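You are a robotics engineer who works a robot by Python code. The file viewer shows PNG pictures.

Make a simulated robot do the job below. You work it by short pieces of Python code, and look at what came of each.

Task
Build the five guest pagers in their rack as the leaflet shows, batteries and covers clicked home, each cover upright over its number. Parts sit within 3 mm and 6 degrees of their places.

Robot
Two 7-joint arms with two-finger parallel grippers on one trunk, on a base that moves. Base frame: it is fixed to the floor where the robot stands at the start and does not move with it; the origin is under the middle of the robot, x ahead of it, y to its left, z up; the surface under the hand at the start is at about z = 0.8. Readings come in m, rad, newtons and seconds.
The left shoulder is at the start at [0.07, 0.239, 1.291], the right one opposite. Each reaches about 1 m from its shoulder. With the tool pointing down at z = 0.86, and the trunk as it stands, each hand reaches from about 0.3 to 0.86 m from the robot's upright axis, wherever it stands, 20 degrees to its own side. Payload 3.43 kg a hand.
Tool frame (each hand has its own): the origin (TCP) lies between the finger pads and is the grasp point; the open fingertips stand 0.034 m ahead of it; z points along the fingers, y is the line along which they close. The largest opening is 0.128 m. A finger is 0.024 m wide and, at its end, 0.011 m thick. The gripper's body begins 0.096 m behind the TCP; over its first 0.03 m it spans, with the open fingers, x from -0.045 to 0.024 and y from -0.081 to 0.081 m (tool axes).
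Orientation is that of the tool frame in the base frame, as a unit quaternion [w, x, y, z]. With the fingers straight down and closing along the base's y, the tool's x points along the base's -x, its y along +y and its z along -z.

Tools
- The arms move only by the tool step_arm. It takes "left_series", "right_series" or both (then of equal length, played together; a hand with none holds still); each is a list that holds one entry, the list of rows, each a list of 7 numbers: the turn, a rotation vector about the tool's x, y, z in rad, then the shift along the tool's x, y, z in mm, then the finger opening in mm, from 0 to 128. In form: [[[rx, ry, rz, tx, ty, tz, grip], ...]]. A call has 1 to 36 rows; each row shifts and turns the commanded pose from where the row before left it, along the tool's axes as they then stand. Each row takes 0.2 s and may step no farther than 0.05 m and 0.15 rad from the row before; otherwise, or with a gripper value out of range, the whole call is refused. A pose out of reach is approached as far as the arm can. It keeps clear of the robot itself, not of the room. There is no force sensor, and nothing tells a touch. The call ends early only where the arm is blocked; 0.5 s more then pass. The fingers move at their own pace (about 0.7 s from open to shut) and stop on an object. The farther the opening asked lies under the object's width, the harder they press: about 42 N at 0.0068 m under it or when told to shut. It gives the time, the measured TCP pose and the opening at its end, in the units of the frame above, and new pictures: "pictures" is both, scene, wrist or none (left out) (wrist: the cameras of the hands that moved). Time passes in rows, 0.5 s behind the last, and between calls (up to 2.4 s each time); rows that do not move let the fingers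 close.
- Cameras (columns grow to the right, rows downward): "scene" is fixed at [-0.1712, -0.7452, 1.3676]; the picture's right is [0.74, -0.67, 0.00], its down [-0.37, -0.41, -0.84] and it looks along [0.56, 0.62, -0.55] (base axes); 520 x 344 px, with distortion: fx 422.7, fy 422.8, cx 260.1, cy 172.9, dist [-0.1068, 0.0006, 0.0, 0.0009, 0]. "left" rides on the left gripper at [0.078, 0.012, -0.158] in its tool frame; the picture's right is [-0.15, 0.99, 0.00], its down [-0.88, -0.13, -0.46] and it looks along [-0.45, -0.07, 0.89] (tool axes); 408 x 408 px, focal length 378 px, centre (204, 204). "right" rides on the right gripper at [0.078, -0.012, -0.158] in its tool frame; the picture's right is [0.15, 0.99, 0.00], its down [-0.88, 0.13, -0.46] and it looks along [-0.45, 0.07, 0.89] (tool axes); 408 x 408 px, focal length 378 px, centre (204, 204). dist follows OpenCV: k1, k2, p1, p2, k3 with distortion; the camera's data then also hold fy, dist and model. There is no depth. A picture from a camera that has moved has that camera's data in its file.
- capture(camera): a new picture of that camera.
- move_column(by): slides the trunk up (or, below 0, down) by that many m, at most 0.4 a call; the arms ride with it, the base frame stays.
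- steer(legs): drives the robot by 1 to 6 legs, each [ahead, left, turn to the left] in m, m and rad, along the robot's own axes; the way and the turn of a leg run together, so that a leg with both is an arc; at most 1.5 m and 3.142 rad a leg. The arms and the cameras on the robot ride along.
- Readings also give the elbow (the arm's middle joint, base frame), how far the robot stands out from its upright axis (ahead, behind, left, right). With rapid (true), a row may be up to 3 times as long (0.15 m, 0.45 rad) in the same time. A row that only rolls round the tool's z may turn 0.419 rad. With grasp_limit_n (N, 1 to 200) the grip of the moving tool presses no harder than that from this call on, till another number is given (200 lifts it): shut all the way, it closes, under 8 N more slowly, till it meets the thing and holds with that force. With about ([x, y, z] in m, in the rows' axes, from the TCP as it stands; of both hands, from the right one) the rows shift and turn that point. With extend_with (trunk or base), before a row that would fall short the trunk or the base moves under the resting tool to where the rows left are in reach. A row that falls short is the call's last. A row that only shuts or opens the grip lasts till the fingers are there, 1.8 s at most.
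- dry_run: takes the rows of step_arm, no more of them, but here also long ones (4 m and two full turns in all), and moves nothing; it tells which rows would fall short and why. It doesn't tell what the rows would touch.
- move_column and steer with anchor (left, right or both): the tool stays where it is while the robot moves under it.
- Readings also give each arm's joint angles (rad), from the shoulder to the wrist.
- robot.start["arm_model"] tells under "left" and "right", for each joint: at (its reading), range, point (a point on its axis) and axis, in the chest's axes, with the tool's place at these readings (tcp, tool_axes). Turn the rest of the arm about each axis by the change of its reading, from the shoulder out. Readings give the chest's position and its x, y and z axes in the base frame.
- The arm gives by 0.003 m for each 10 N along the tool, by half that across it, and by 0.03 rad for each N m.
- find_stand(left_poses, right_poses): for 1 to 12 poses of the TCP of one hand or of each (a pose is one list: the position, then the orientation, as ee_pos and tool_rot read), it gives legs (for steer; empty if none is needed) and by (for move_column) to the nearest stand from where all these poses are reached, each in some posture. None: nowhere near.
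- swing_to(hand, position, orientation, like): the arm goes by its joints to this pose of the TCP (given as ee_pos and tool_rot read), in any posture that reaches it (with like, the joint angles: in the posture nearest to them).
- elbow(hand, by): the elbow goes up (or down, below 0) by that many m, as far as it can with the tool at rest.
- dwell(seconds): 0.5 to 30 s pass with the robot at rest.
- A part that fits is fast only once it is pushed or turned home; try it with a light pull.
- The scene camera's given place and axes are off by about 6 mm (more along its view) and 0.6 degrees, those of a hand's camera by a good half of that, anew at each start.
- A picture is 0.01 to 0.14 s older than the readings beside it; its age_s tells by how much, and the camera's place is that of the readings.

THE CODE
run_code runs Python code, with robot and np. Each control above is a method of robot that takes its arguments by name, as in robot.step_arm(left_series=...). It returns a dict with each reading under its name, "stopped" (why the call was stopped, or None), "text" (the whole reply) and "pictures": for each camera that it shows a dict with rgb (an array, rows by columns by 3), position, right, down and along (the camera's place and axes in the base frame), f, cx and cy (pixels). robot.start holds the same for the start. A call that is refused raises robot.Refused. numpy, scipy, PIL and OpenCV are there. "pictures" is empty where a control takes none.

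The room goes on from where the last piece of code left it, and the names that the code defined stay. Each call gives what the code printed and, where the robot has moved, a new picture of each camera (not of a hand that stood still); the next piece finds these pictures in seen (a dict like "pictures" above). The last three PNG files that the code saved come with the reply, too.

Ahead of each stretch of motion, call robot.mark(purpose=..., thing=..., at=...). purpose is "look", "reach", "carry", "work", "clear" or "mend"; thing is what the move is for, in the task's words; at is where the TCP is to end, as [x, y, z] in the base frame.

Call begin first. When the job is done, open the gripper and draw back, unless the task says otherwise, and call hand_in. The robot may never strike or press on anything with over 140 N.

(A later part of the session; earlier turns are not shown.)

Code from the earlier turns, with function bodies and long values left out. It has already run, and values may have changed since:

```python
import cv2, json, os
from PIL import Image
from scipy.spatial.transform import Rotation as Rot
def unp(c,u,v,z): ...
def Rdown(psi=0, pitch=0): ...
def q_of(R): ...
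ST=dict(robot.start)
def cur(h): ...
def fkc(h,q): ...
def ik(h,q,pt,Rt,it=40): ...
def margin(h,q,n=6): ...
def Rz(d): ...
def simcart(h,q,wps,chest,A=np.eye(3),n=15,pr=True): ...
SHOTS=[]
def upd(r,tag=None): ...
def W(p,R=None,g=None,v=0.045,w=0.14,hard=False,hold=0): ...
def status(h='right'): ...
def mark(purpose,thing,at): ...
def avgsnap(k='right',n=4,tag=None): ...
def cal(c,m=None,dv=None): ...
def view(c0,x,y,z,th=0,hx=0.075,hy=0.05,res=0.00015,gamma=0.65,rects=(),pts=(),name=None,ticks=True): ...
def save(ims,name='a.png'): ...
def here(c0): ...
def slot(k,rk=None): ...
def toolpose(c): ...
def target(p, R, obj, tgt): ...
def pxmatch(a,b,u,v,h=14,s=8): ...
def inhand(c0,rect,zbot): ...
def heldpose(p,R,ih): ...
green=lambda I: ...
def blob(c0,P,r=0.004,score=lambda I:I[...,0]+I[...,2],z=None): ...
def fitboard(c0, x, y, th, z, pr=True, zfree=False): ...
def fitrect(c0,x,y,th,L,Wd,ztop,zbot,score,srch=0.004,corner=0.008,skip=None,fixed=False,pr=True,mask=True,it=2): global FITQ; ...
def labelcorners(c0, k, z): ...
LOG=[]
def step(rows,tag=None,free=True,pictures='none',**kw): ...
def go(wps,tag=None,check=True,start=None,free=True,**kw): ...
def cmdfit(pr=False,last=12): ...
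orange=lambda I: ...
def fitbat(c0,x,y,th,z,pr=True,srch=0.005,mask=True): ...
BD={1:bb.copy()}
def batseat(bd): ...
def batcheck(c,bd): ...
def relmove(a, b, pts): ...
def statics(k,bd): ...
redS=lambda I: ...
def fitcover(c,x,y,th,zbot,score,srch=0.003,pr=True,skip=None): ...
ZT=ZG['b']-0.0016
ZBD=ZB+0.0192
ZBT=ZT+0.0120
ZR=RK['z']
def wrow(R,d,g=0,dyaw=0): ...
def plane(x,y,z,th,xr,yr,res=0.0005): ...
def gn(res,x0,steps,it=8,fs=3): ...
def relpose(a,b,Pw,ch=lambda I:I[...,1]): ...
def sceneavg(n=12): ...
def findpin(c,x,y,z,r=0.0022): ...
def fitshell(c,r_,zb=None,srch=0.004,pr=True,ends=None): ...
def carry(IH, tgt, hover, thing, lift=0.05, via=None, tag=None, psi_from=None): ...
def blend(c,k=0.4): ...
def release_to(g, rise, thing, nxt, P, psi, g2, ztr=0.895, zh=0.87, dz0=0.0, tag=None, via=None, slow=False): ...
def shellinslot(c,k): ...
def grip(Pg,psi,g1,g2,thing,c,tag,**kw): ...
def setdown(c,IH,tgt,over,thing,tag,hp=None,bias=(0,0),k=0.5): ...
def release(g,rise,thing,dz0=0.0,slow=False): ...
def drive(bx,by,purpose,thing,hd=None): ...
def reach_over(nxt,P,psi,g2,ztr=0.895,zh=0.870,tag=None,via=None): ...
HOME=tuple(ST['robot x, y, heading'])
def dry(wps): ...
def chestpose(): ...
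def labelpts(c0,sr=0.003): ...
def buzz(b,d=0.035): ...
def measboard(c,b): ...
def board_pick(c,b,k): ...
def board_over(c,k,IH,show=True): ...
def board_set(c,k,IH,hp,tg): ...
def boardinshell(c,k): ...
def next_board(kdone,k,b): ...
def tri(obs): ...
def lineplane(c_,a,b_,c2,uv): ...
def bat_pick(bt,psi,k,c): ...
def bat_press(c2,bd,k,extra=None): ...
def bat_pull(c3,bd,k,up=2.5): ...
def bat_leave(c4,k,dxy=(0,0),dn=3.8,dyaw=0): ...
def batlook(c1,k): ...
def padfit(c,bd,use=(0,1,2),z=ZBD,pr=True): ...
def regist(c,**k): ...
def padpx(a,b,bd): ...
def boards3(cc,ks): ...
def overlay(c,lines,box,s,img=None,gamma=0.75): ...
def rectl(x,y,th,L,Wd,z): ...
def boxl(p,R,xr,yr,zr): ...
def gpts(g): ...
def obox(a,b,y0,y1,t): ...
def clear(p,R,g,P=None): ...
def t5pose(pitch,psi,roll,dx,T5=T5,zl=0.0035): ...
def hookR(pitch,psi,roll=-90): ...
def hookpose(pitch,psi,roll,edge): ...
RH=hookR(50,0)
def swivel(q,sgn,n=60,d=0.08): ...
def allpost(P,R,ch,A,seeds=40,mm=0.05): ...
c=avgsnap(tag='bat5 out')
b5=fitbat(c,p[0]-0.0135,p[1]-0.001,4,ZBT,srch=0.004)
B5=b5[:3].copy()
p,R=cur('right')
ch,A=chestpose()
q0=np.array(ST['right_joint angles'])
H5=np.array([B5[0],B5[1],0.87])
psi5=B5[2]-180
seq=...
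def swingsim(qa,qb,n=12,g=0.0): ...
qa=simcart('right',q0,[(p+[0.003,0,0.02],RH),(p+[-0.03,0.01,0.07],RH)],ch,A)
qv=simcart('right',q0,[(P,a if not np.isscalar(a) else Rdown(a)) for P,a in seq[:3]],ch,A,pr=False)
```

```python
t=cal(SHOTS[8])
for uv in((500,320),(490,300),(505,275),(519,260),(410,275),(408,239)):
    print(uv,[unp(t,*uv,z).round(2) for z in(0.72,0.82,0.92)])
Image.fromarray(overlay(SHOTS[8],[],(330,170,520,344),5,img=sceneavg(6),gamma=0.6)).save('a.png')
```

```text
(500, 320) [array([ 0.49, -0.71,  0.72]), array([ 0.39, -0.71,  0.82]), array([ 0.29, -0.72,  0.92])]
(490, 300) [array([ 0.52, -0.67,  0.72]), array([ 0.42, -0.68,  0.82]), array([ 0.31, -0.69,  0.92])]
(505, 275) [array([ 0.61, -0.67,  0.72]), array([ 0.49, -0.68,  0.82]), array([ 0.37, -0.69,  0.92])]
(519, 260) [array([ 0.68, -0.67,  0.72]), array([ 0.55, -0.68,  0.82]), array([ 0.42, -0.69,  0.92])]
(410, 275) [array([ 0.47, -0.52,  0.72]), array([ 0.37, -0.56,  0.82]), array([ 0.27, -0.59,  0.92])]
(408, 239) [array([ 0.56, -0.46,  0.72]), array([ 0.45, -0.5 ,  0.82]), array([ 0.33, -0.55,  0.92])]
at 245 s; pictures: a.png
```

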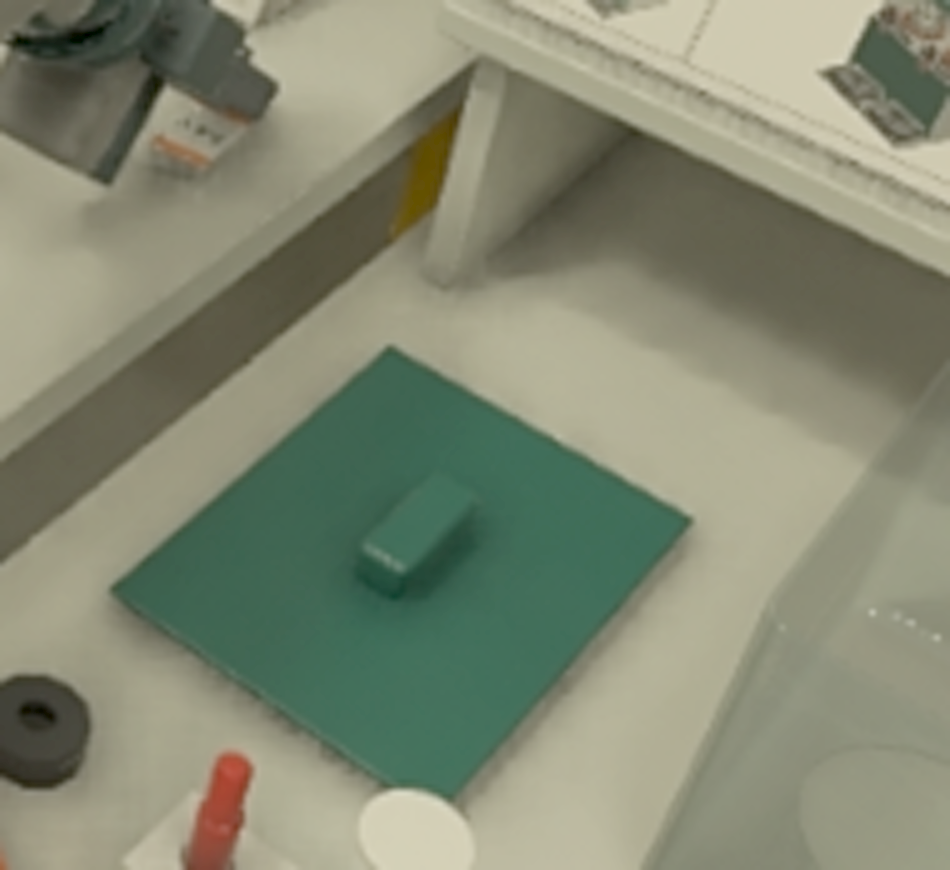

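```python
pc,Rc=cmdfit(); HV=H5+[0,0,0.03]
mark('reach','battery for pager 5',(B5[0],B5[1],0.84))
go([W(pc+[0.005,0,0.022],g=0,v=0.022,hard=True),W(pc+[0.0,0.004,0.07],g=50,v=0.025,hard=True)],start=(pc,Rc),tag='bat5 lift')
qa=np.array(ST['right_joint angles']); ch,A=chestpose()
qb,_=ik('right',[0.35,1.56,-1.15,1.22,-1.23,0.82,0.17],A.T@(HV-ch),A.T@Rdown(psi5)); print(qb.round(2)); swingsim(qa,qb,9,0.05)
```

```text
4 rows; err mm [ 0.8  1.6 -1.1] deg [-0.03  0.18  0.07]
t 245.9 right p [ 533.1 -358.5  902.3] yaw -89.60 z [ 0.767  0.004 -0.641] g 0.0501 q [ 2.51  2.53 -2.37  1.68 -2.58  0.71 -1.21] elb [ 0.019 -0.416  1.086]
[ 0.32  1.61 -1.18  1.25 -1.18  0.79  0.16]
0.00 [ 0.531 -0.361  0.904] [ 0.77  0.01 -0.64] elb [ 0.02 -0.42  1.08] clr 62.1 table 55.1
0.12 [ 0.51  -0.473  0.947] [ 0.7 -0.1 -0.7] elb [ 0.01 -0.48  1.17] clr 75.4 table 97.3
0.25 [ 0.51  -0.54   1.008] [ 0.65 -0.17 -0.74] elb [ 0.03 -0.51  1.25] clr 116.1 table 158.5
0.38 [ 0.528 -0.56   1.064] [ 0.59 -0.2  -0.78] elb [ 0.06 -0.52  1.33] clr 129.8 table 214.3
0.50 [ 0.555 -0.543  1.095] [ 0.53 -0.2  -0.82] elb [ 0.11 -0.51  1.39] clr 121.8 table 245.6
0.62 [ 0.579 -0.5    1.09 ] [ 0.45 -0.18 -0.88] elb [ 0.16 -0.48  1.42] clr 99.1 table 242.7
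0.75 [ 0.586 -0.448  1.05 ] [ 0.33 -0.13 -0.94] elb [ 0.21 -0.45  1.43] clr 73.5 table 205.4
0.88 [ 0.568 -0.399  0.982] [ 0.18 -0.07 -0.98] elb [ 0.25 -0.42  1.4 ] clr 58.9 table 142.4
1.00 [ 0.52  -0.365  0.9  ] [ 0. -0. -1.] elb [ 0.27 -0.4   1.36] clr 61.1 table 66.7
at 246 s; pictures: scene, right
```

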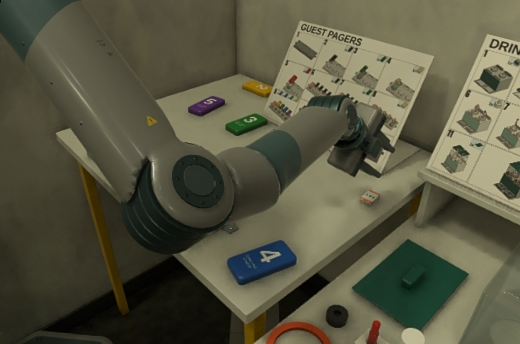

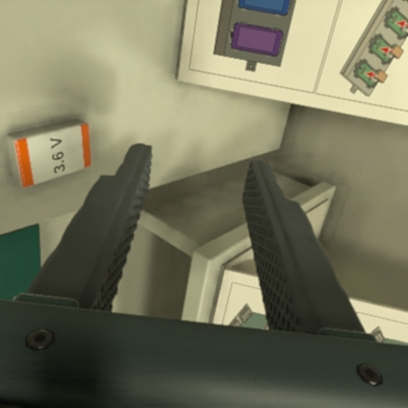

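```python
def dev(qa,qb):
    Pa=fkc('right',qa)[0]; Pb=fkc('right',qb)[0]; m=0
    for s_ in np.linspace(0,1,25):
        P=fkc('right',qa+(qb-qa)*s_)[0]; u=np.clip((P-Pa)@(Pb-Pa)/((Pb-Pa)@(Pb-Pa)),0,1); m=max(m,np.linalg.norm(P-Pa-u*(Pb-Pa)))
    return m
for q1 in(0.6,0.8,0.9,1.0,1.1,1.2):
  for q2 in(1.6,1.5):
    qb,_=ik('right',[q1,q2,-0.82-q1,1.24,-1.21,0.82,0.17],A.T@(HV-ch),A.T@Rdown(psi5)); print(qb.round(2),round(dev(qa,qb),3),(A@fkc('right',qb)[2][3]+ch).round(2), simcart('right',qb,[(H5-[0,0,0.03],Rdown(psi5)),(H5+[0,0,0.02],Rdown(psi5)),((0.37,-0.27,0.895),Rdown(-90)),((0.227,-0.174,0.87),Rdown(0))],ch,A,pr=False).round(2))
```

```text
[ 0.59  1.61 -1.43  1.25 -1.2   0.81  0.17] 0.226 [ 0.27 -0.4   1.36] [ 0.41  1.59 -1.49  2.29 -2.45  0.83 -1.3 ]
[ 0.59  1.61 -1.43  1.25 -1.2   0.81  0.17] 0.226 [ 0.27 -0.4   1.36] [ 0.41  1.59 -1.49  2.29 -2.45  0.83 -1.3 ]
[ 0.8   1.61 -1.62  1.25 -1.21  0.82  0.18] 0.195 [ 0.27 -0.4   1.36] [ 0.61  1.59 -1.69  2.29 -2.44  0.84 -1.31]
[ 0.8   1.61 -1.62  1.25 -1.21  0.82  0.18] 0.194 [ 0.27 -0.4   1.36] [ 0.62  1.59 -1.69  2.29 -2.44  0.84 -1.31]
[ 0.9   1.61 -1.72  1.25 -1.22  0.82  0.18] 0.178 [ 0.27 -0.41  1.36] [ 0.71  1.59 -1.79  2.29 -2.44  0.84 -1.31]
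[ 0.9   1.61 -1.72  1.25 -1.22  0.82  0.18] 0.178 [ 0.27 -0.41  1.36] [ 0.72  1.59 -1.79  2.29 -2.44  0.84 -1.31]
[ 1.    1.61 -1.82  1.25 -1.23  0.82  0.18] 0.162 [ 0.27 -0.41  1.36] [ 0.81  1.59 -1.89  2.29 -2.44  0.84 -1.31]
[ 1.01  1.61 -1.82  1.25 -1.23  0.82  0.18] 0.161 [ 0.27 -0.41  1.36] [ 0.82  1.59 -1.89  2.29 -2.44  0.84 -1.31]
[ 1.11  1.61 -1.91  1.25 -1.23  0.83  0.18] 0.145 [ 0.27 -0.41  1.36] [ 0.91  1.59 -1.98  2.29 -2.44  0.84 -1.32]
[ 1.11  1.61 -1.92  1.25 -1.24  0.83  0.18] 0.144 [ 0.27 -0.41  1.36] [ 0.92  1.59 -1.99  2.29 -2.44  0.84 -1.32]
[ 1.21  1.61 -2.01  1.25 -1.24  0.83  0.19] 0.128 [ 0.26 -0.41  1.35] [ 1.01  1.6  -2.08  2.29 -2.44  0.84 -1.32]
[ 1.22  1.61 -2.02  1.25 -1.24  0.84  0.19] 0.127 [ 0.26 -0.41  1.35] [ 1.01  1.6  -2.09  2.29 -2.44  0.84 -1.32]
at 246 s; pictures: none, as the robot has not moved
```

```python
qb,_=ik('right',[1.0,1.6,-1.82,1.24,-1.21,0.82,0.17],A.T@(HV-ch),A.T@Rdown(psi5))
mark('reach','battery for pager 5',(B5[0],B5[1],0.84))
r=upd(robot.swing_to(hand='right',position=[float(v) for v in HV],orientation=[float(v) for v in q_of(Rdown(psi5))],like=[float(v) for v in qb]),'swing'); status(); print(r['stopped'])
p,R=cur('right'); LOG.clear(); LOG.append(dict(rows=[],p=HV.copy(),R=Rdown(psi5),free=True,tag='swing',stopped=None))
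c=avgsnap(tag='bat5 hover'); bt=fitbat(c,B5[0],B5[1],psi5,ZBT)
save([view(c,bt[0],bt[1],ZBT,bt[2],hx=0.04,hy=0.04,res=0.00016,rects=[(bt[0],bt[1],bt[2],0.044,0.0273,ZBT,(0,255,0))])])
seq=[(H5-[0,0,0.03],psi5),(H5+[0,0,0.02],psi5),((0.37,-0.27,0.895),-90),((0.227,-0.174,0.895),0),((0.227,-0.174,0.85),0),((0.227,-0.174,0.895),0),((0.233,0.096,0.895),0),((0.233,0.096,0.85),0)]
print(dry(seq)[:400])
```

```text
t 251.2 right p [ 519.7 -364.9  899.2] yaw -174.50 z [-0.004 -0.    -1.   ] g 0.0501 q [ 1.2   1.62 -2.    1.26 -1.25  0.83  0.19] elb [ 0.267 -0.405  1.358]
None
bat x 519.1 y -365.6 th -173.83 label 32.23 W 27.58 [21 21 10 10] res 0.09
every row is in reach
at 251 s; pictures: scene, right, a.png
```

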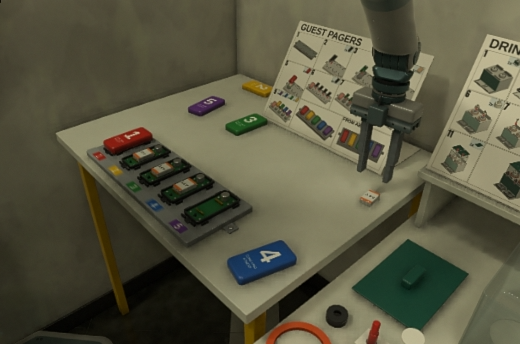

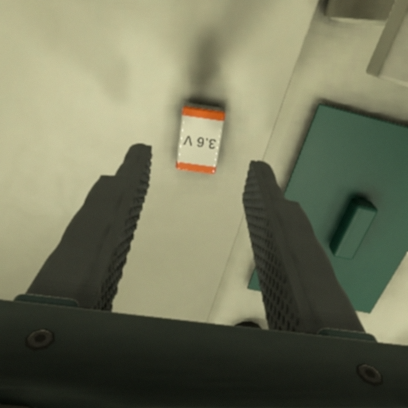

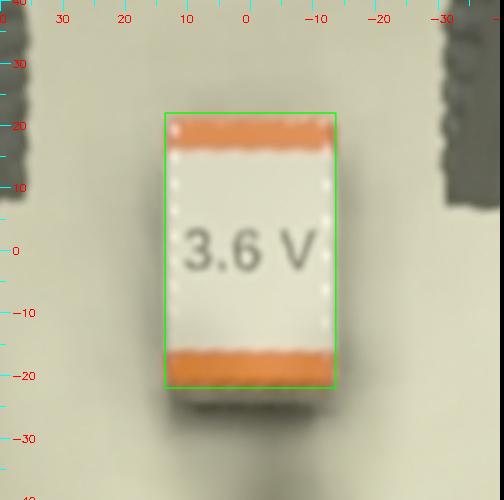

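```python
c,IH=bat_pick(bt,bt[2],5,c)
assert 0.024<ST['right_grip_width']<0.029
cg=c
S=batseat(BD[5])
c=carry(IH,(S[0],S[1]-0.0005,S[2],0.0),0.011,'battery for pager 5',lift=0.04,tag='bat5 over')
print(pxmatch(cg,c,200,190,12,5))
bd,k_=padfit(c,BD[5],z=ZBD+0.0006); S=batseat(bd)
hp=heldpose(*here(c),IH); print(np.array(hp)*1000,np.array(S)*1000)
b=fitbat(c,hp[0],hp[1],hp[3],hp[2])
save([view(c,bd[0],bd[1],ZBD,0,hx=0.075,hy=0.04,res=0.00016,rects=[(bd[0],bd[1],bd[2],0.1,0.0415,ZBD,(255,0,255)),(S[0],S[1],S[3],0.044,0.0273,ZBD,(0,255,255))])])
```

```text
7 rows; err mm [0.2 0.1 0.2] deg [-0.13  0.22 -0.1 ]
t 253.8 right p [ 519.3 -365.5  839.8] yaw -173.93 z [-0.004 -0.002 -1.   ] g 0.0271 q [ 1.07  1.5  -2.08  1.14 -1.04  0.68  0.06] elb [ 0.294 -0.374  1.328]
shot 133 [ 519.313 -365.627  840.368]
bat x 517.6 y -365.9 th -174.29 label 32.53 W 28.26 [21 21 10  7] res 0.09
{'o': array([-0.002,  0.   ,  0.029]), 'dth': np.float64(-0.2647371616342582)} 0.0271
24 rows; err mm [-1.3  0.2 -1.2] deg [ 0.23  0.   -0.15]
t 259.1 right p [ 224.7 -174.9  871. ] yaw 0.11 z [-0.     0.004 -1.   ] g 0.0271 q [ 0.83  1.61 -1.92  2.32 -2.46  0.84 -1.31] elb [ 0.266 -0.405  1.353]
shot 134 feats 0 label pts 46 [4, 5] dv [-0.7 -0.4  0.1  0.2  0.3 -0.8] rms 0.26 tool [ 224.9 -174.9  871.3]
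[0.18 0.03 0.61]
pads n 4 x 233.11 y -174.58 th -0.13 scale 1.0039 res [ 0.07  0.01 -0.08 -0.04  0.32  0.03 -0.26 -0.  ]
[ 226.523 -174.698  842.279 -250.526] [ 227.355 -174.57   832.112 -133.596]
bat x 226.5 y -174.1 th -0.02 label 32.41 W 28.38 [21 21  8  9] res 0.06
at 259 s; pictures: scene, right, a.png
```

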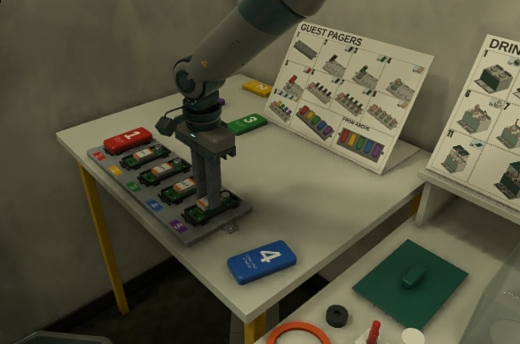

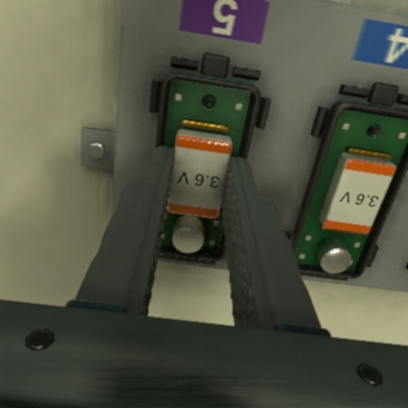

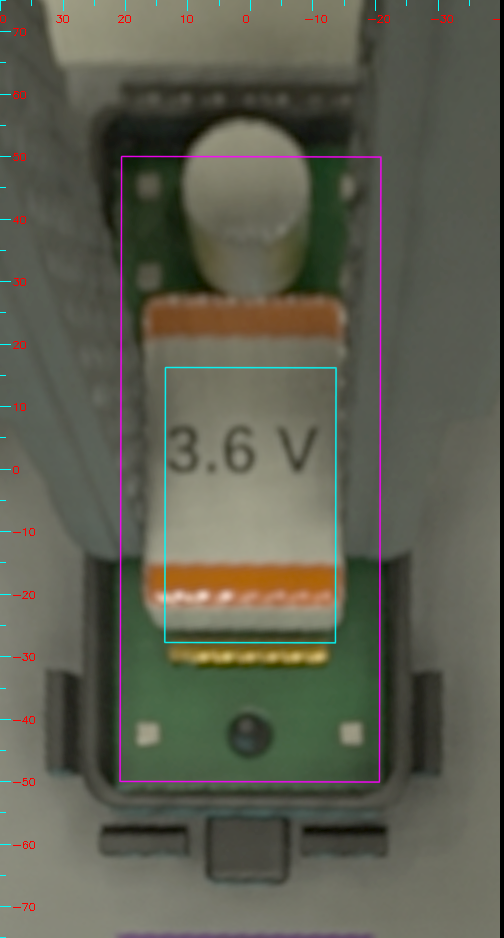

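```python
c2=setdown(c,IH,(S[0]+0.0002,S[1],S[2],S[3]),0.0028,'battery for pager 5','bat5 down')
bd2,k_=padfit(c2,bd,z=ZBD+0.0006); hp=heldpose(*here(c2),IH); print(np.array(hp[:3])*1000,np.array(batseat(bd2)[:3])*1000,pxmatch(c,c2,200,185,10,5))
save([view(c2,bd2[0],bd2[1],ZBD+0.004,0,hx=0.065,hy=0.04,res=0.00016)])
```

```text
seen off [-1.03 -0.12 12.97] move [  0.66   0.16 -13.13] 0.12
5 rows; err mm [ 0.4 -1.1  2.9] deg [ 0.23 -0.23 -0.02]
t 260.4 right p [ 226.3 -175.9  861.3] yaw 0.11 z [ 0.004  0.004 -1.   ] g 0.0271 q [ 0.82  1.59 -1.92  2.29 -2.49  0.82 -1.28] elb [ 0.27  -0.4    1.343]
shot 135 feats 0 label pts 46 [4, 5] dv [-0.9  0.3 -0.3  0.3  0.1 -1.4] rms 0.24 tool [ 225.7 -175.3  861.3]
now off [-0.11 -0.46  0.16] -0.18 cmd z below reading 2.8
pads n 4 x 233.17 y -174.57 th -0.13 scale 1.0025 res [ 0.04  0.07  0.01 -0.05 -0.18 -0.06  0.1   0.04]
[ 227.449 -175.031  832.276] [ 227.421 -174.555  832.112] [-0.02  0.01  0.99]
at 260 s; pictures: scene, right, a.png
```

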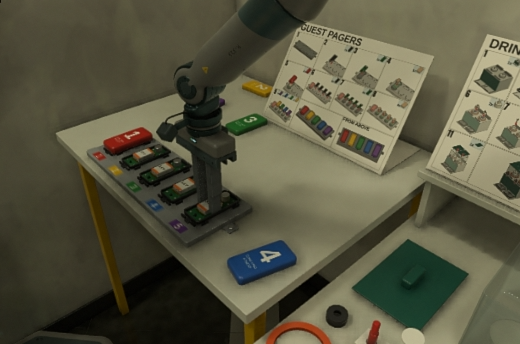

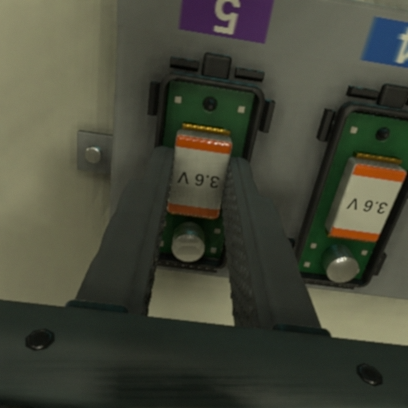

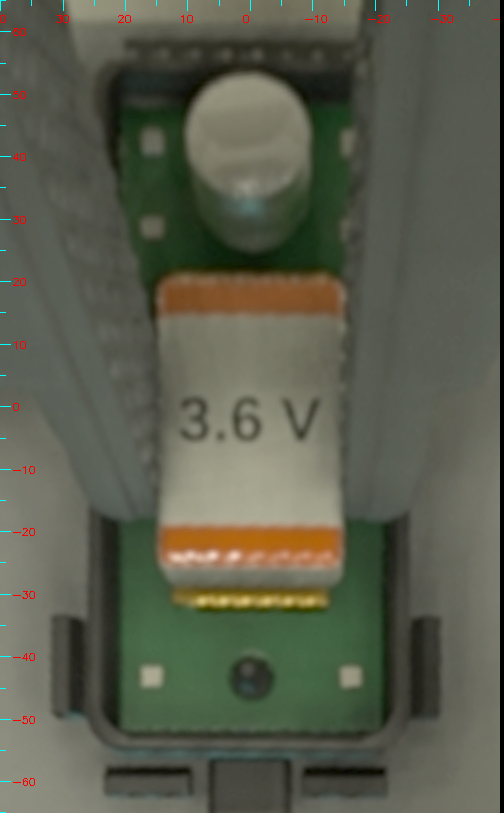

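```python
c3=bat_press(c2,bd2,5,extra=7.5); print(padpx(c2,c3,bd2),pxmatch(c2,c3,200,185,10,5))
c4=bat_pull(c3,bd2,5,up=2.6); print('label px',pxmatch(c3,c4,226,22,10,8))
for cc in (c2,c3,c4):
    r=boards3(cc,(4,5)); print(r.round(2).tolist(),(r[1]-r[0]).round(2))
save([c3['rgb'][20:280,130:290].repeat(3,0).repeat(3,1),c4['rgb'][20:280,130:290].repeat(3,0).repeat(3,1)])
```

```text
shot 136 feats 0 label pts 46 [4, 5] dv [-0.6  0.2 -0.   0.4  0.1 -1.4] rms 0.27 tool [ 225.5 -175.   861.2]
pressed: reading [ 226.1 -175.8  861.1] rel (array([-0.03,  0.17,  0.42]), array([-1.8,  4.3, -0. ]), 16, 0.37)
[array([-0.33,  0.16,  0.96]), array([-0.64, -0.01,  0.96])] [-0.02  0.09  0.99]
shot 137 feats 0 label pts 46 [4, 5] dv [-1.  -1.6  0.   0.2  0.3 -1. ] rms 0.33 tool [ 224.9 -175.6  863.7]
pulled: reading [ 225.7 -173.6  863.4] pads px [array([-0.25,  0.  ,  0.97]), array([-0.38,  0.27,  0.95])]
rack/tab px [0.   1.34 0.95]
label px [0.26 1.73 0.99]
pads n 4 x 234.89 y -82.43 th -0.55 scale 1.0011 res [ 0.01  0.06  0.01 -0.19  0.03 -0.14 -0.06  1.09]
pads n 4 x 232.98 y -174.59 th -0.12 scale 1.0002 res [ 0.03  0.06  0.   -0.05 -0.17 -0.06  0.1   0.05]
[[234.89, -82.43, 821.6, -0.55], [232.98, -174.59, 821.15, -0.12]] [ -1.9  -92.16  -0.45   0.43]
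pads n 4 x 234.94 y -82.28 th -0.57 scale 1.0006 res [ 0.01  0.06 -0.   -0.23  0.03 -0.12 -0.04  1.09]
pads n 4 x 232.91 y -174.71 th -0.10 scale 1.0000 res [-0.02  0.01  0.    0.    0.09 -0.05 -0.07  0.04]
[[234.94, -82.28, 821.16, -0.57], [232.91, -174.71, 821.17, -0.1]] [ -2.02 -92.43   0.01   0.47]
pads n 4 x 234.98 y -82.08 th -0.61 scale 1.0014 res [ 0.01  0.1  -0.04 -0.22  0.12 -0.19 -0.08  1.06]
pads n 4 x 232.26 y -175.23 th -0.05 scale 1.0001 res [ 0.01 -0.01 -0.01  0.02 -0.09 -0.12  0.08  0.1 ]
[[234.98, -82.08, 821.5, -0.61], [232.26, -175.23, 823.88, -0.05]] [ -2.73 -93.15   2.38   0.56]
at 262 s; pictures: scene, a.png
```

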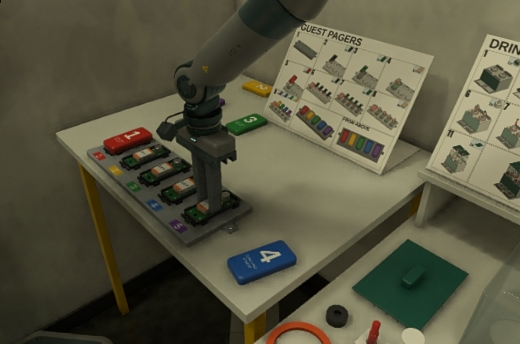

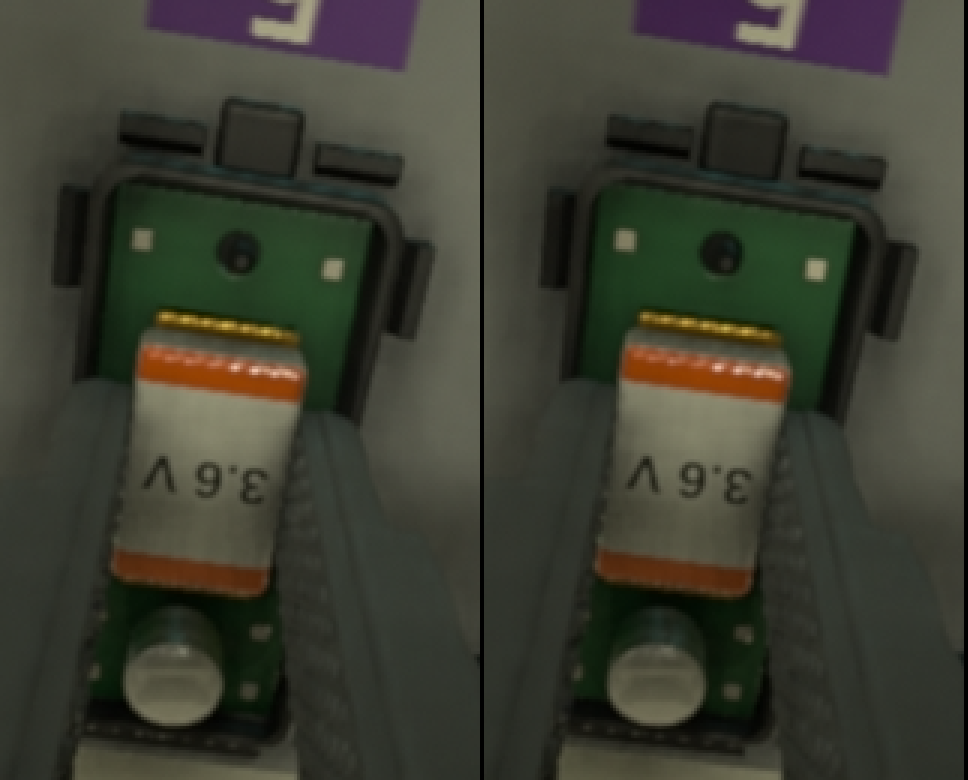

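```python
def bat_leave(c4,k,dxy=(0,0),dn=3.8,dyaw=0):
    p,R=cmdfit(); P=p+[dxy[0]/1000,dxy[1]/1000,-dn/1000]; R2=Rz(dyaw)@R
    mark('clear','battery for pager %d'%k,P+[0,0,0.025])
    go([W(P+[0,0,dn/1000-0.0008],R2,hard=True),W(P,hard=True,hold=1),W(P,g=35,hard=True),W(P+[0,0,0.008],g=35.5,v=0.008,hard=True),W(P+[0,0,0.025],g=44,v=0.018,hard=True)],start=(p,R),tag='bat%d left'%k)
    c1=avgsnap(tag='bat%d left'%k); regist(c1); return c1
c1=bat_leave(c4,5,(0.3,1.2),dn=3.8)
r=boards3(c1,(4,5)); print(r.round(2).tolist(),(slot(5)[:2]*1000).round(1)); BD[5]=np.r_[r[1][:2]/1000,r[1][3],0.1,0.0415]
save([view(c1,*slot(5)[:2],ZBD,0,hx=0.07,hy=0.04,res=0.00016)])
CV={'blue':np.array([0.212,-0.348,-16.]),'green':np.array([0.553,0.078,-2.]),'purple':np.array([0.542,0.26,10.]),'yellow':np.array([0.7585,0.248,-90.])}
print(dry([((0.212,-0.348,0.895),-16),((0.212,-0.348,0.837),-16),((0.212,-0.348,0.90),-16),((0.233,-0.084,0.90),0),((0.233,-0.084,0.845),0)])[:400])
sc_=sceneavg(8)
Image.fromarray(overlay(SHOTS[8],[(rectl(*v,0.1165,0.0577,ZT+0.017),(255,0,255)) for v in CV.values()],(170,60,330,300),4,img=sc_)).save('b.png')
```

```text
6 rows; err mm [ 1.  -0.2  0.7] deg [ 0.24 -0.   -0.02]
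t 264.2 right p [ 227.6 -173.9  885.6] yaw 0.23 z [-0.     0.002 -1.   ] g 0.0442 q [ 0.83  1.64 -1.88  2.34 -2.42  0.86 -1.35] elb [ 0.26 -0.41  1.36]
shot 138 feats 0 label pts 47 [4, 5] dv [-1.   0.5 -0.   0.5  0.3 -0.8] rms 0.26 tool [ 226.8 -173.5  885.5]
pads n 4 x 234.70 y -82.57 th -0.91 scale 0.9995 res [ 0.11 -0.01 -0.12  0.01  0.01 -0.59 -0.    1.05]
pads n 6 x 233.72 y -173.60 th -0.27 scale 1.0000 res [ 0.02 -0.03  0.01 -0.1   0.12  0.12 -0.1   0.02  0.17  0.01 -0.34 -0.02]
[[234.7, -82.57, 820.58, -0.91], [233.72, -173.6, 820.3, -0.27]] [ 232.5 -173.7]
every row is in reach
at 264 s; pictures: scene, right, a.png, b.png
```

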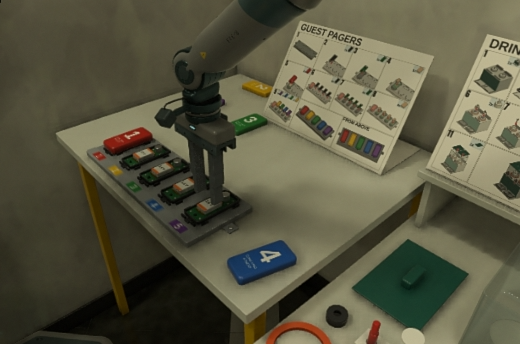

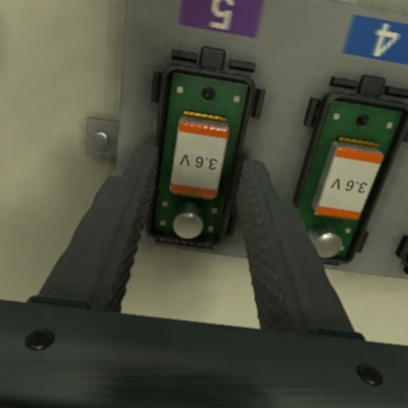

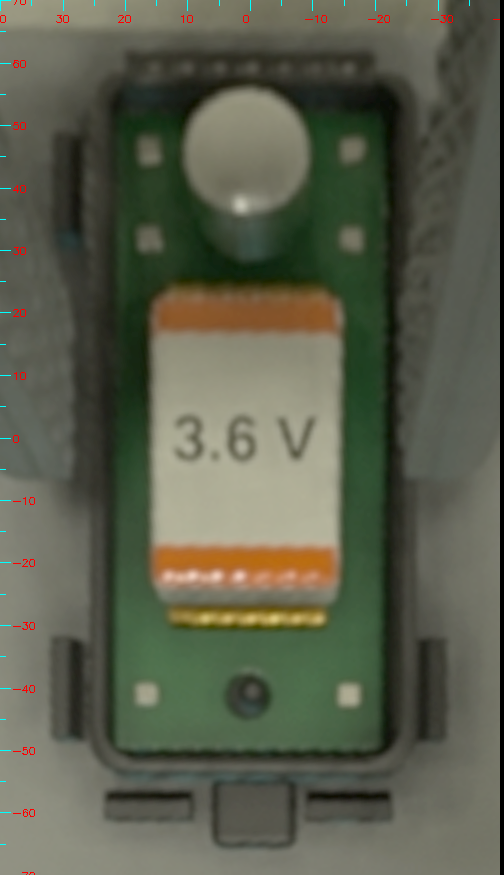

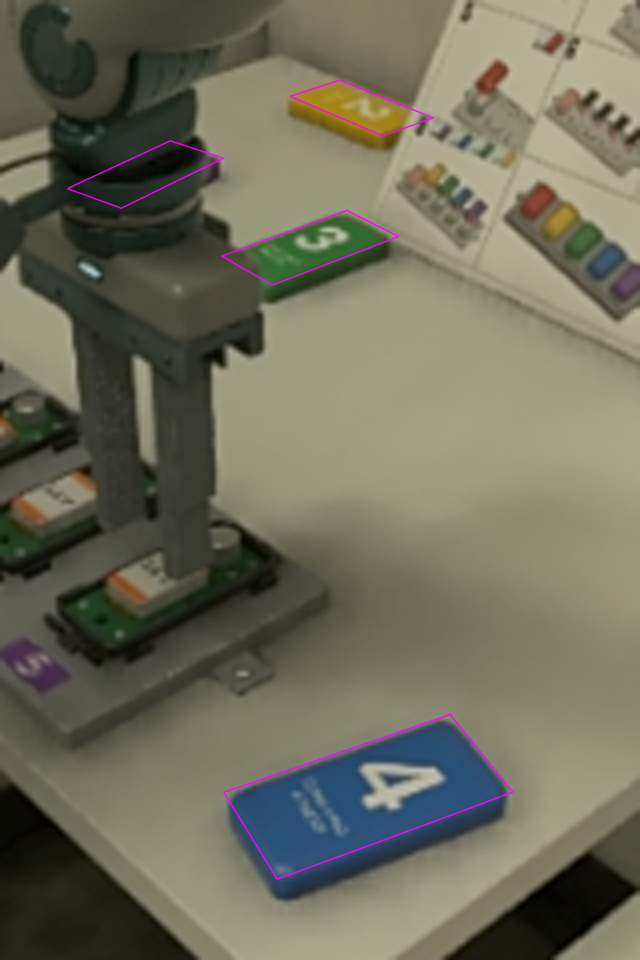

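```python
ch_=[((0.212,-0.348,0.895),-16),((0.212,-0.348,0.837),-16),((0.212,-0.348,0.90),-16),((0.233,-0.084,0.90),0),((0.233,-0.084,0.845),0),((0.233,-0.084,0.895),0),((0.553,0.078,0.895),-2),((0.553,0.078,0.837),-2),((0.553,0.078,0.9),-2),((0.233,0.006,0.9),0),((0.233,0.006,0.845),0),((0.233,0.006,0.895),0),((0.542,0.26,0.895),10),((0.542,0.26,0.837),10),((0.542,0.26,0.9),10),((0.233,-0.174,0.9),0),((0.233,-0.174,0.845),0)]
t_=dry(ch_); print(t_[:500])
if 'every row' in t_:
    c=reach_over('blue cover',CV['blue'],-16,80,zh=0.875,tag='blue hover')
    satS=lambda I:(I.max(-1)-I.min(-1))/(I.max(-1)+15)
    blueS=lambda I:(I[...,2]-I[...,0])/(I.mean(-1)+15)
    cv=fitcover(c,*CV['blue'],ZT,blueS,srch=0.006)
    save([view(c,cv[0],cv[1],ZT+0.015,cv[2],hx=0.075,hy=0.045,res=0.00018,rects=[(cv[0],cv[1],cv[2],0.1165,0.0577,ZT+0.015,(0,255,0)),(cv[0],cv[1],cv[2],0.1165,0.0577,ZT+0.001,(255,0,255))])])
```

```text
every row is in reach
6 rows; err mm [-0.9 -0.9  0.3] deg [-0.06 -0.45  0.13]
t 265.9 right p [ 211.1 -348.9  875.3] yaw -15.87 z [ 0.008 -0.001 -1.   ] g 0.0801 q [ 0.82  1.88 -2.16  2.14 -2.52  0.42 -1.27] elb [ 0.19  -0.463  1.432]
shot 139
rect x 212.8 y -349.0 th -15.23 L 115.5 W 56.9 n [37 37 96 96] med res [0.0, 0.2, 0.09, 0.01]
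at 266 s; pictures: scene, right, a.png
```

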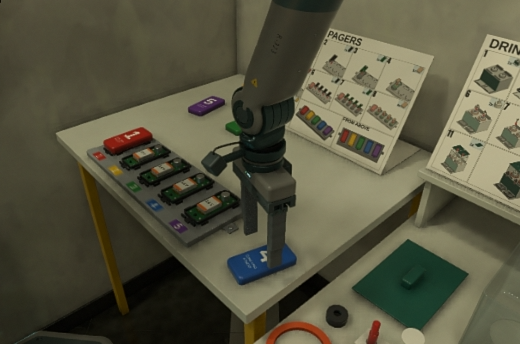

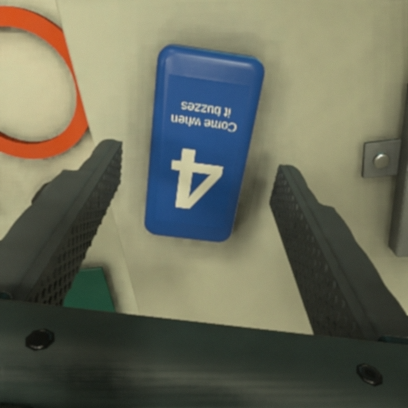

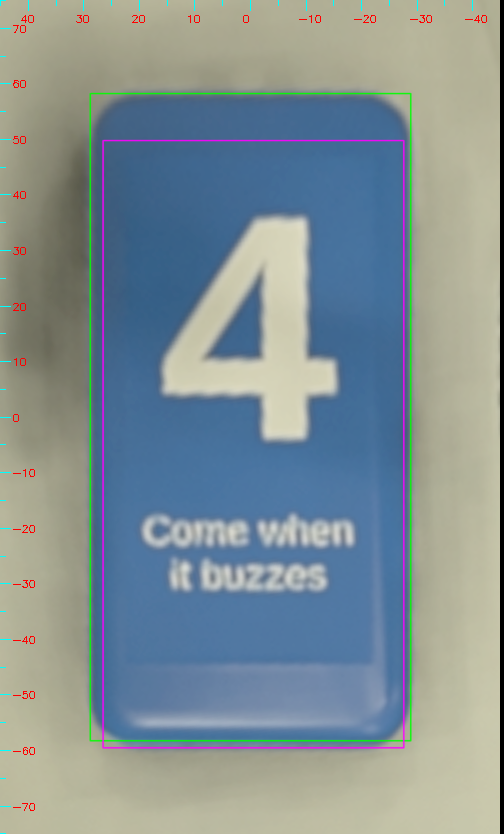

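```python
def cover_pick(cv,psi,name,score,c):
    c=grip(np.array([cv[0],cv[1],0.8376]),psi,74,68,name+' cover',c,name+' grip',grasp_limit_n=35)
    r=fitcover(c,cv[0],cv[1],psi,ZT,score,skip=lambda si,a:si>=2 and a>-0.03 and a<0.04); IH=inhand(c,r,ZT); print(IH['o']*1000,IH['dth'],ST['right_grip_width'])
    save([view(c,r[0],r[1],ZT+0.015,r[2],hx=0.075,hy=0.045,res=0.00018,rects=[(r[0],r[1],r[2],0.1165,0.0577,ZT+0.015,(0,255,0)),(r[0],r[1],r[2],0.1165,0.0577,ZT+0.001,(255,0,255))])])
    return c,IH
cg,IH=cover_pick(cv,cv[2],'blue',blueS,c)
ims=[]
for n,k in((110,2),(117,3),(124,4),(138,5)):
    s_=shellinslot(SHOTS[n],k); print(np.array(s_)*[1e3,1e3,1])
    ims.append(view(SHOTS[n],s_[0],s_[1],ZR+0.008,s_[2],hx=0.072,hy=0.034,res=0.00016,gamma=0.45,rects=[(*s_,0.111,0.0512,ZR+0.008,(0,255,255))]))
save(ims,'b.png')
```

```text
6 rows; err mm [-0.2 -1.   0.7] deg [0.26 0.2  0.06]
t 267.7 right p [ 212.6 -350.   838.3] yaw -15.17 z [-0.003  0.004 -1.   ] g 0.0578 q [ 0.9   1.79 -2.29  2.05 -2.62  0.39 -1.16] elb [ 0.21  -0.449  1.4  ]
shot 140 [ 213.217 -349.456  838.668]
rect x 214.0 y -349.7 th -15.30 L 115.9 W 57.3 n [38 38 26 26] med res [0.0, 0.1, 0.08, 0.1]
[-0.98  -0.165 39.353] -0.03131711801731285 0.0578
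slot 2 shell off x 0.59 y -0.39 (pin y -0.79) th -1.39
[233.647  96.008  -1.503]
slot 3 shell off x -2.40 y 0.46 (pin y 0.76) th 0.13
[230.481   6.811   0.02 ]
slot 4 shell off x 1.19 y -0.26 (pin y -0.76) th -1.25
[233.899 -83.961  -1.361]
slot 5 shell off x 0.87 y -1.25 (pin y -1.65) th -1.48
[ 233.396 -174.993   -1.595]
at 268 s; pictures: scene, right, a.png, b.png
```

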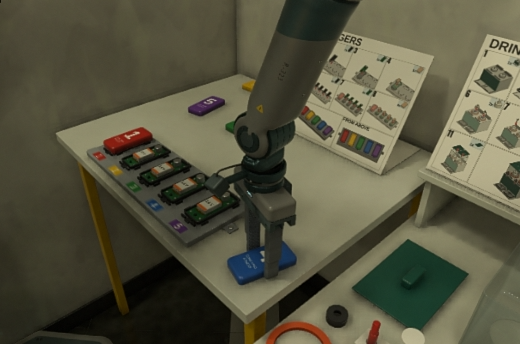

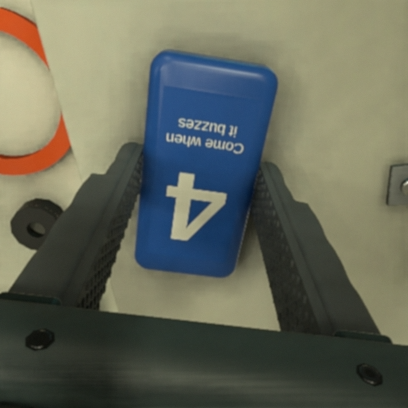

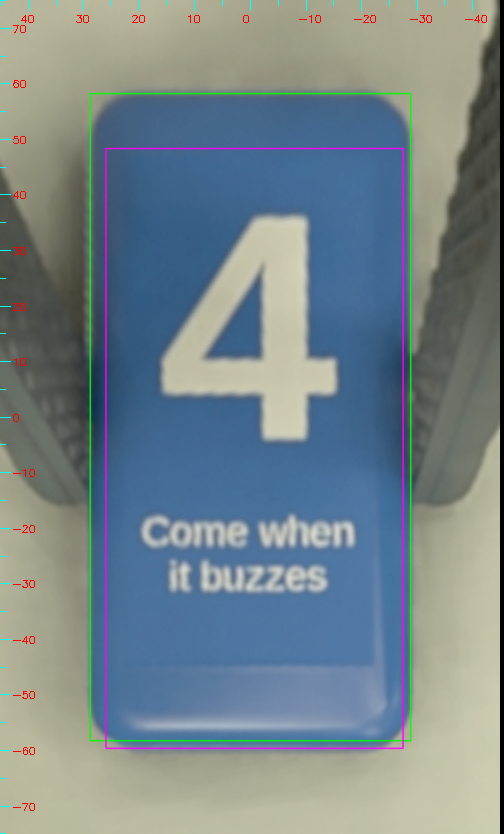

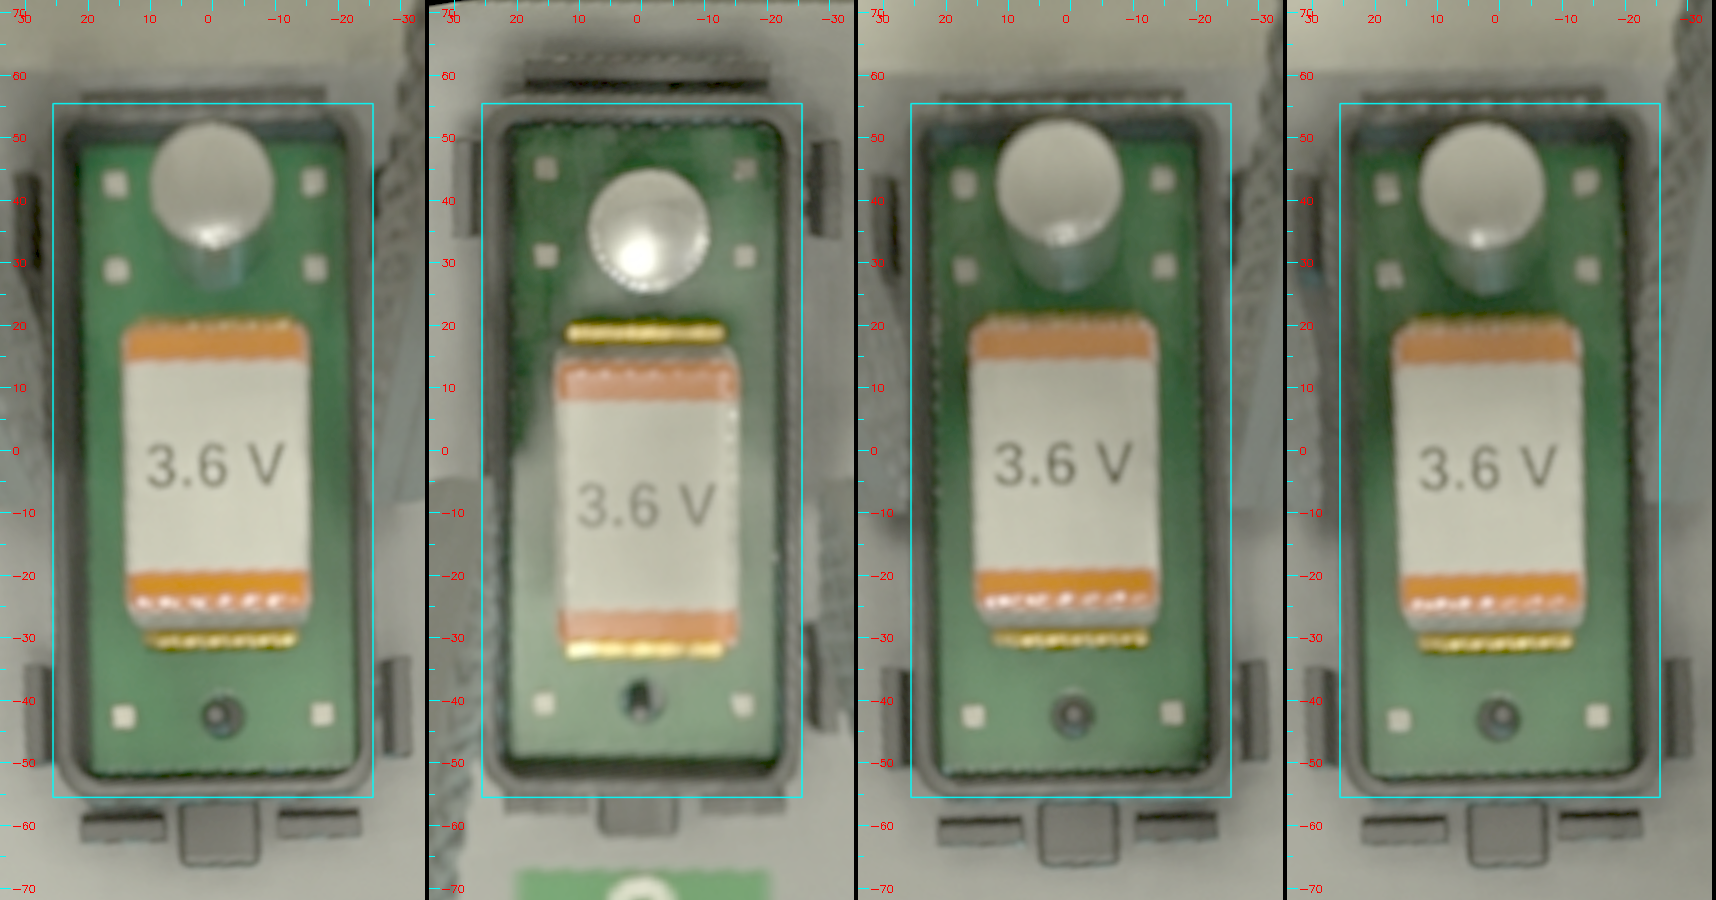

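```python
def shellview(c,x,y,th,gamma=0.5,z=ZR+0.008):
    a=view(c,x,y,z,th,hx=0.070,hy=0.034,res=0.00007,gamma=1,ticks=False).astype(float)
    a=np.clip((a-10)/100,0,1)**0.7*255; a=a.astype(np.uint8).copy(); r=lambda v:int(round((0.070-v/1000)/0.00007)); cc=lambda v:int(round((0.034-v/1000)/0.00007))
    for yy in(25.6,22.8,-22.8,-25.6):
        for xx in range(-50,51,10): cv2.line(a,(cc(yy),r(xx)-12),(cc(yy),r(xx)+12),(0,255,255),1)
    for xx in(55.5,52.7,-52.7,-55.5,-66):
        for yy in(-15,0,15): cv2.line(a,(cc(yy)-12,r(xx)),(cc(yy)+12,r(xx)),(0,255,255),1)
    cv2.drawMarker(a,(cc(0),r(-42.2)),(255,0,255),0,14,1)
    return np.vstack([a[r(62):r(28)],np.zeros((6,a.shape[1],3),np.uint8),a[r(-32):]])
Image.fromarray(shellview(SHOTS[124],0.2339,-0.0838,-0.1)).save('a.png')
Image.fromarray(shellview(SHOTS[138],0.2334,-0.1742,-0.1)).save('b.png')
Image.fromarray(shellview(SHOTS[110],0.2336,0.0953,-0.1)).save('c.png')
```

```text
at 268 s; pictures: a.png, b.png, c.png
```

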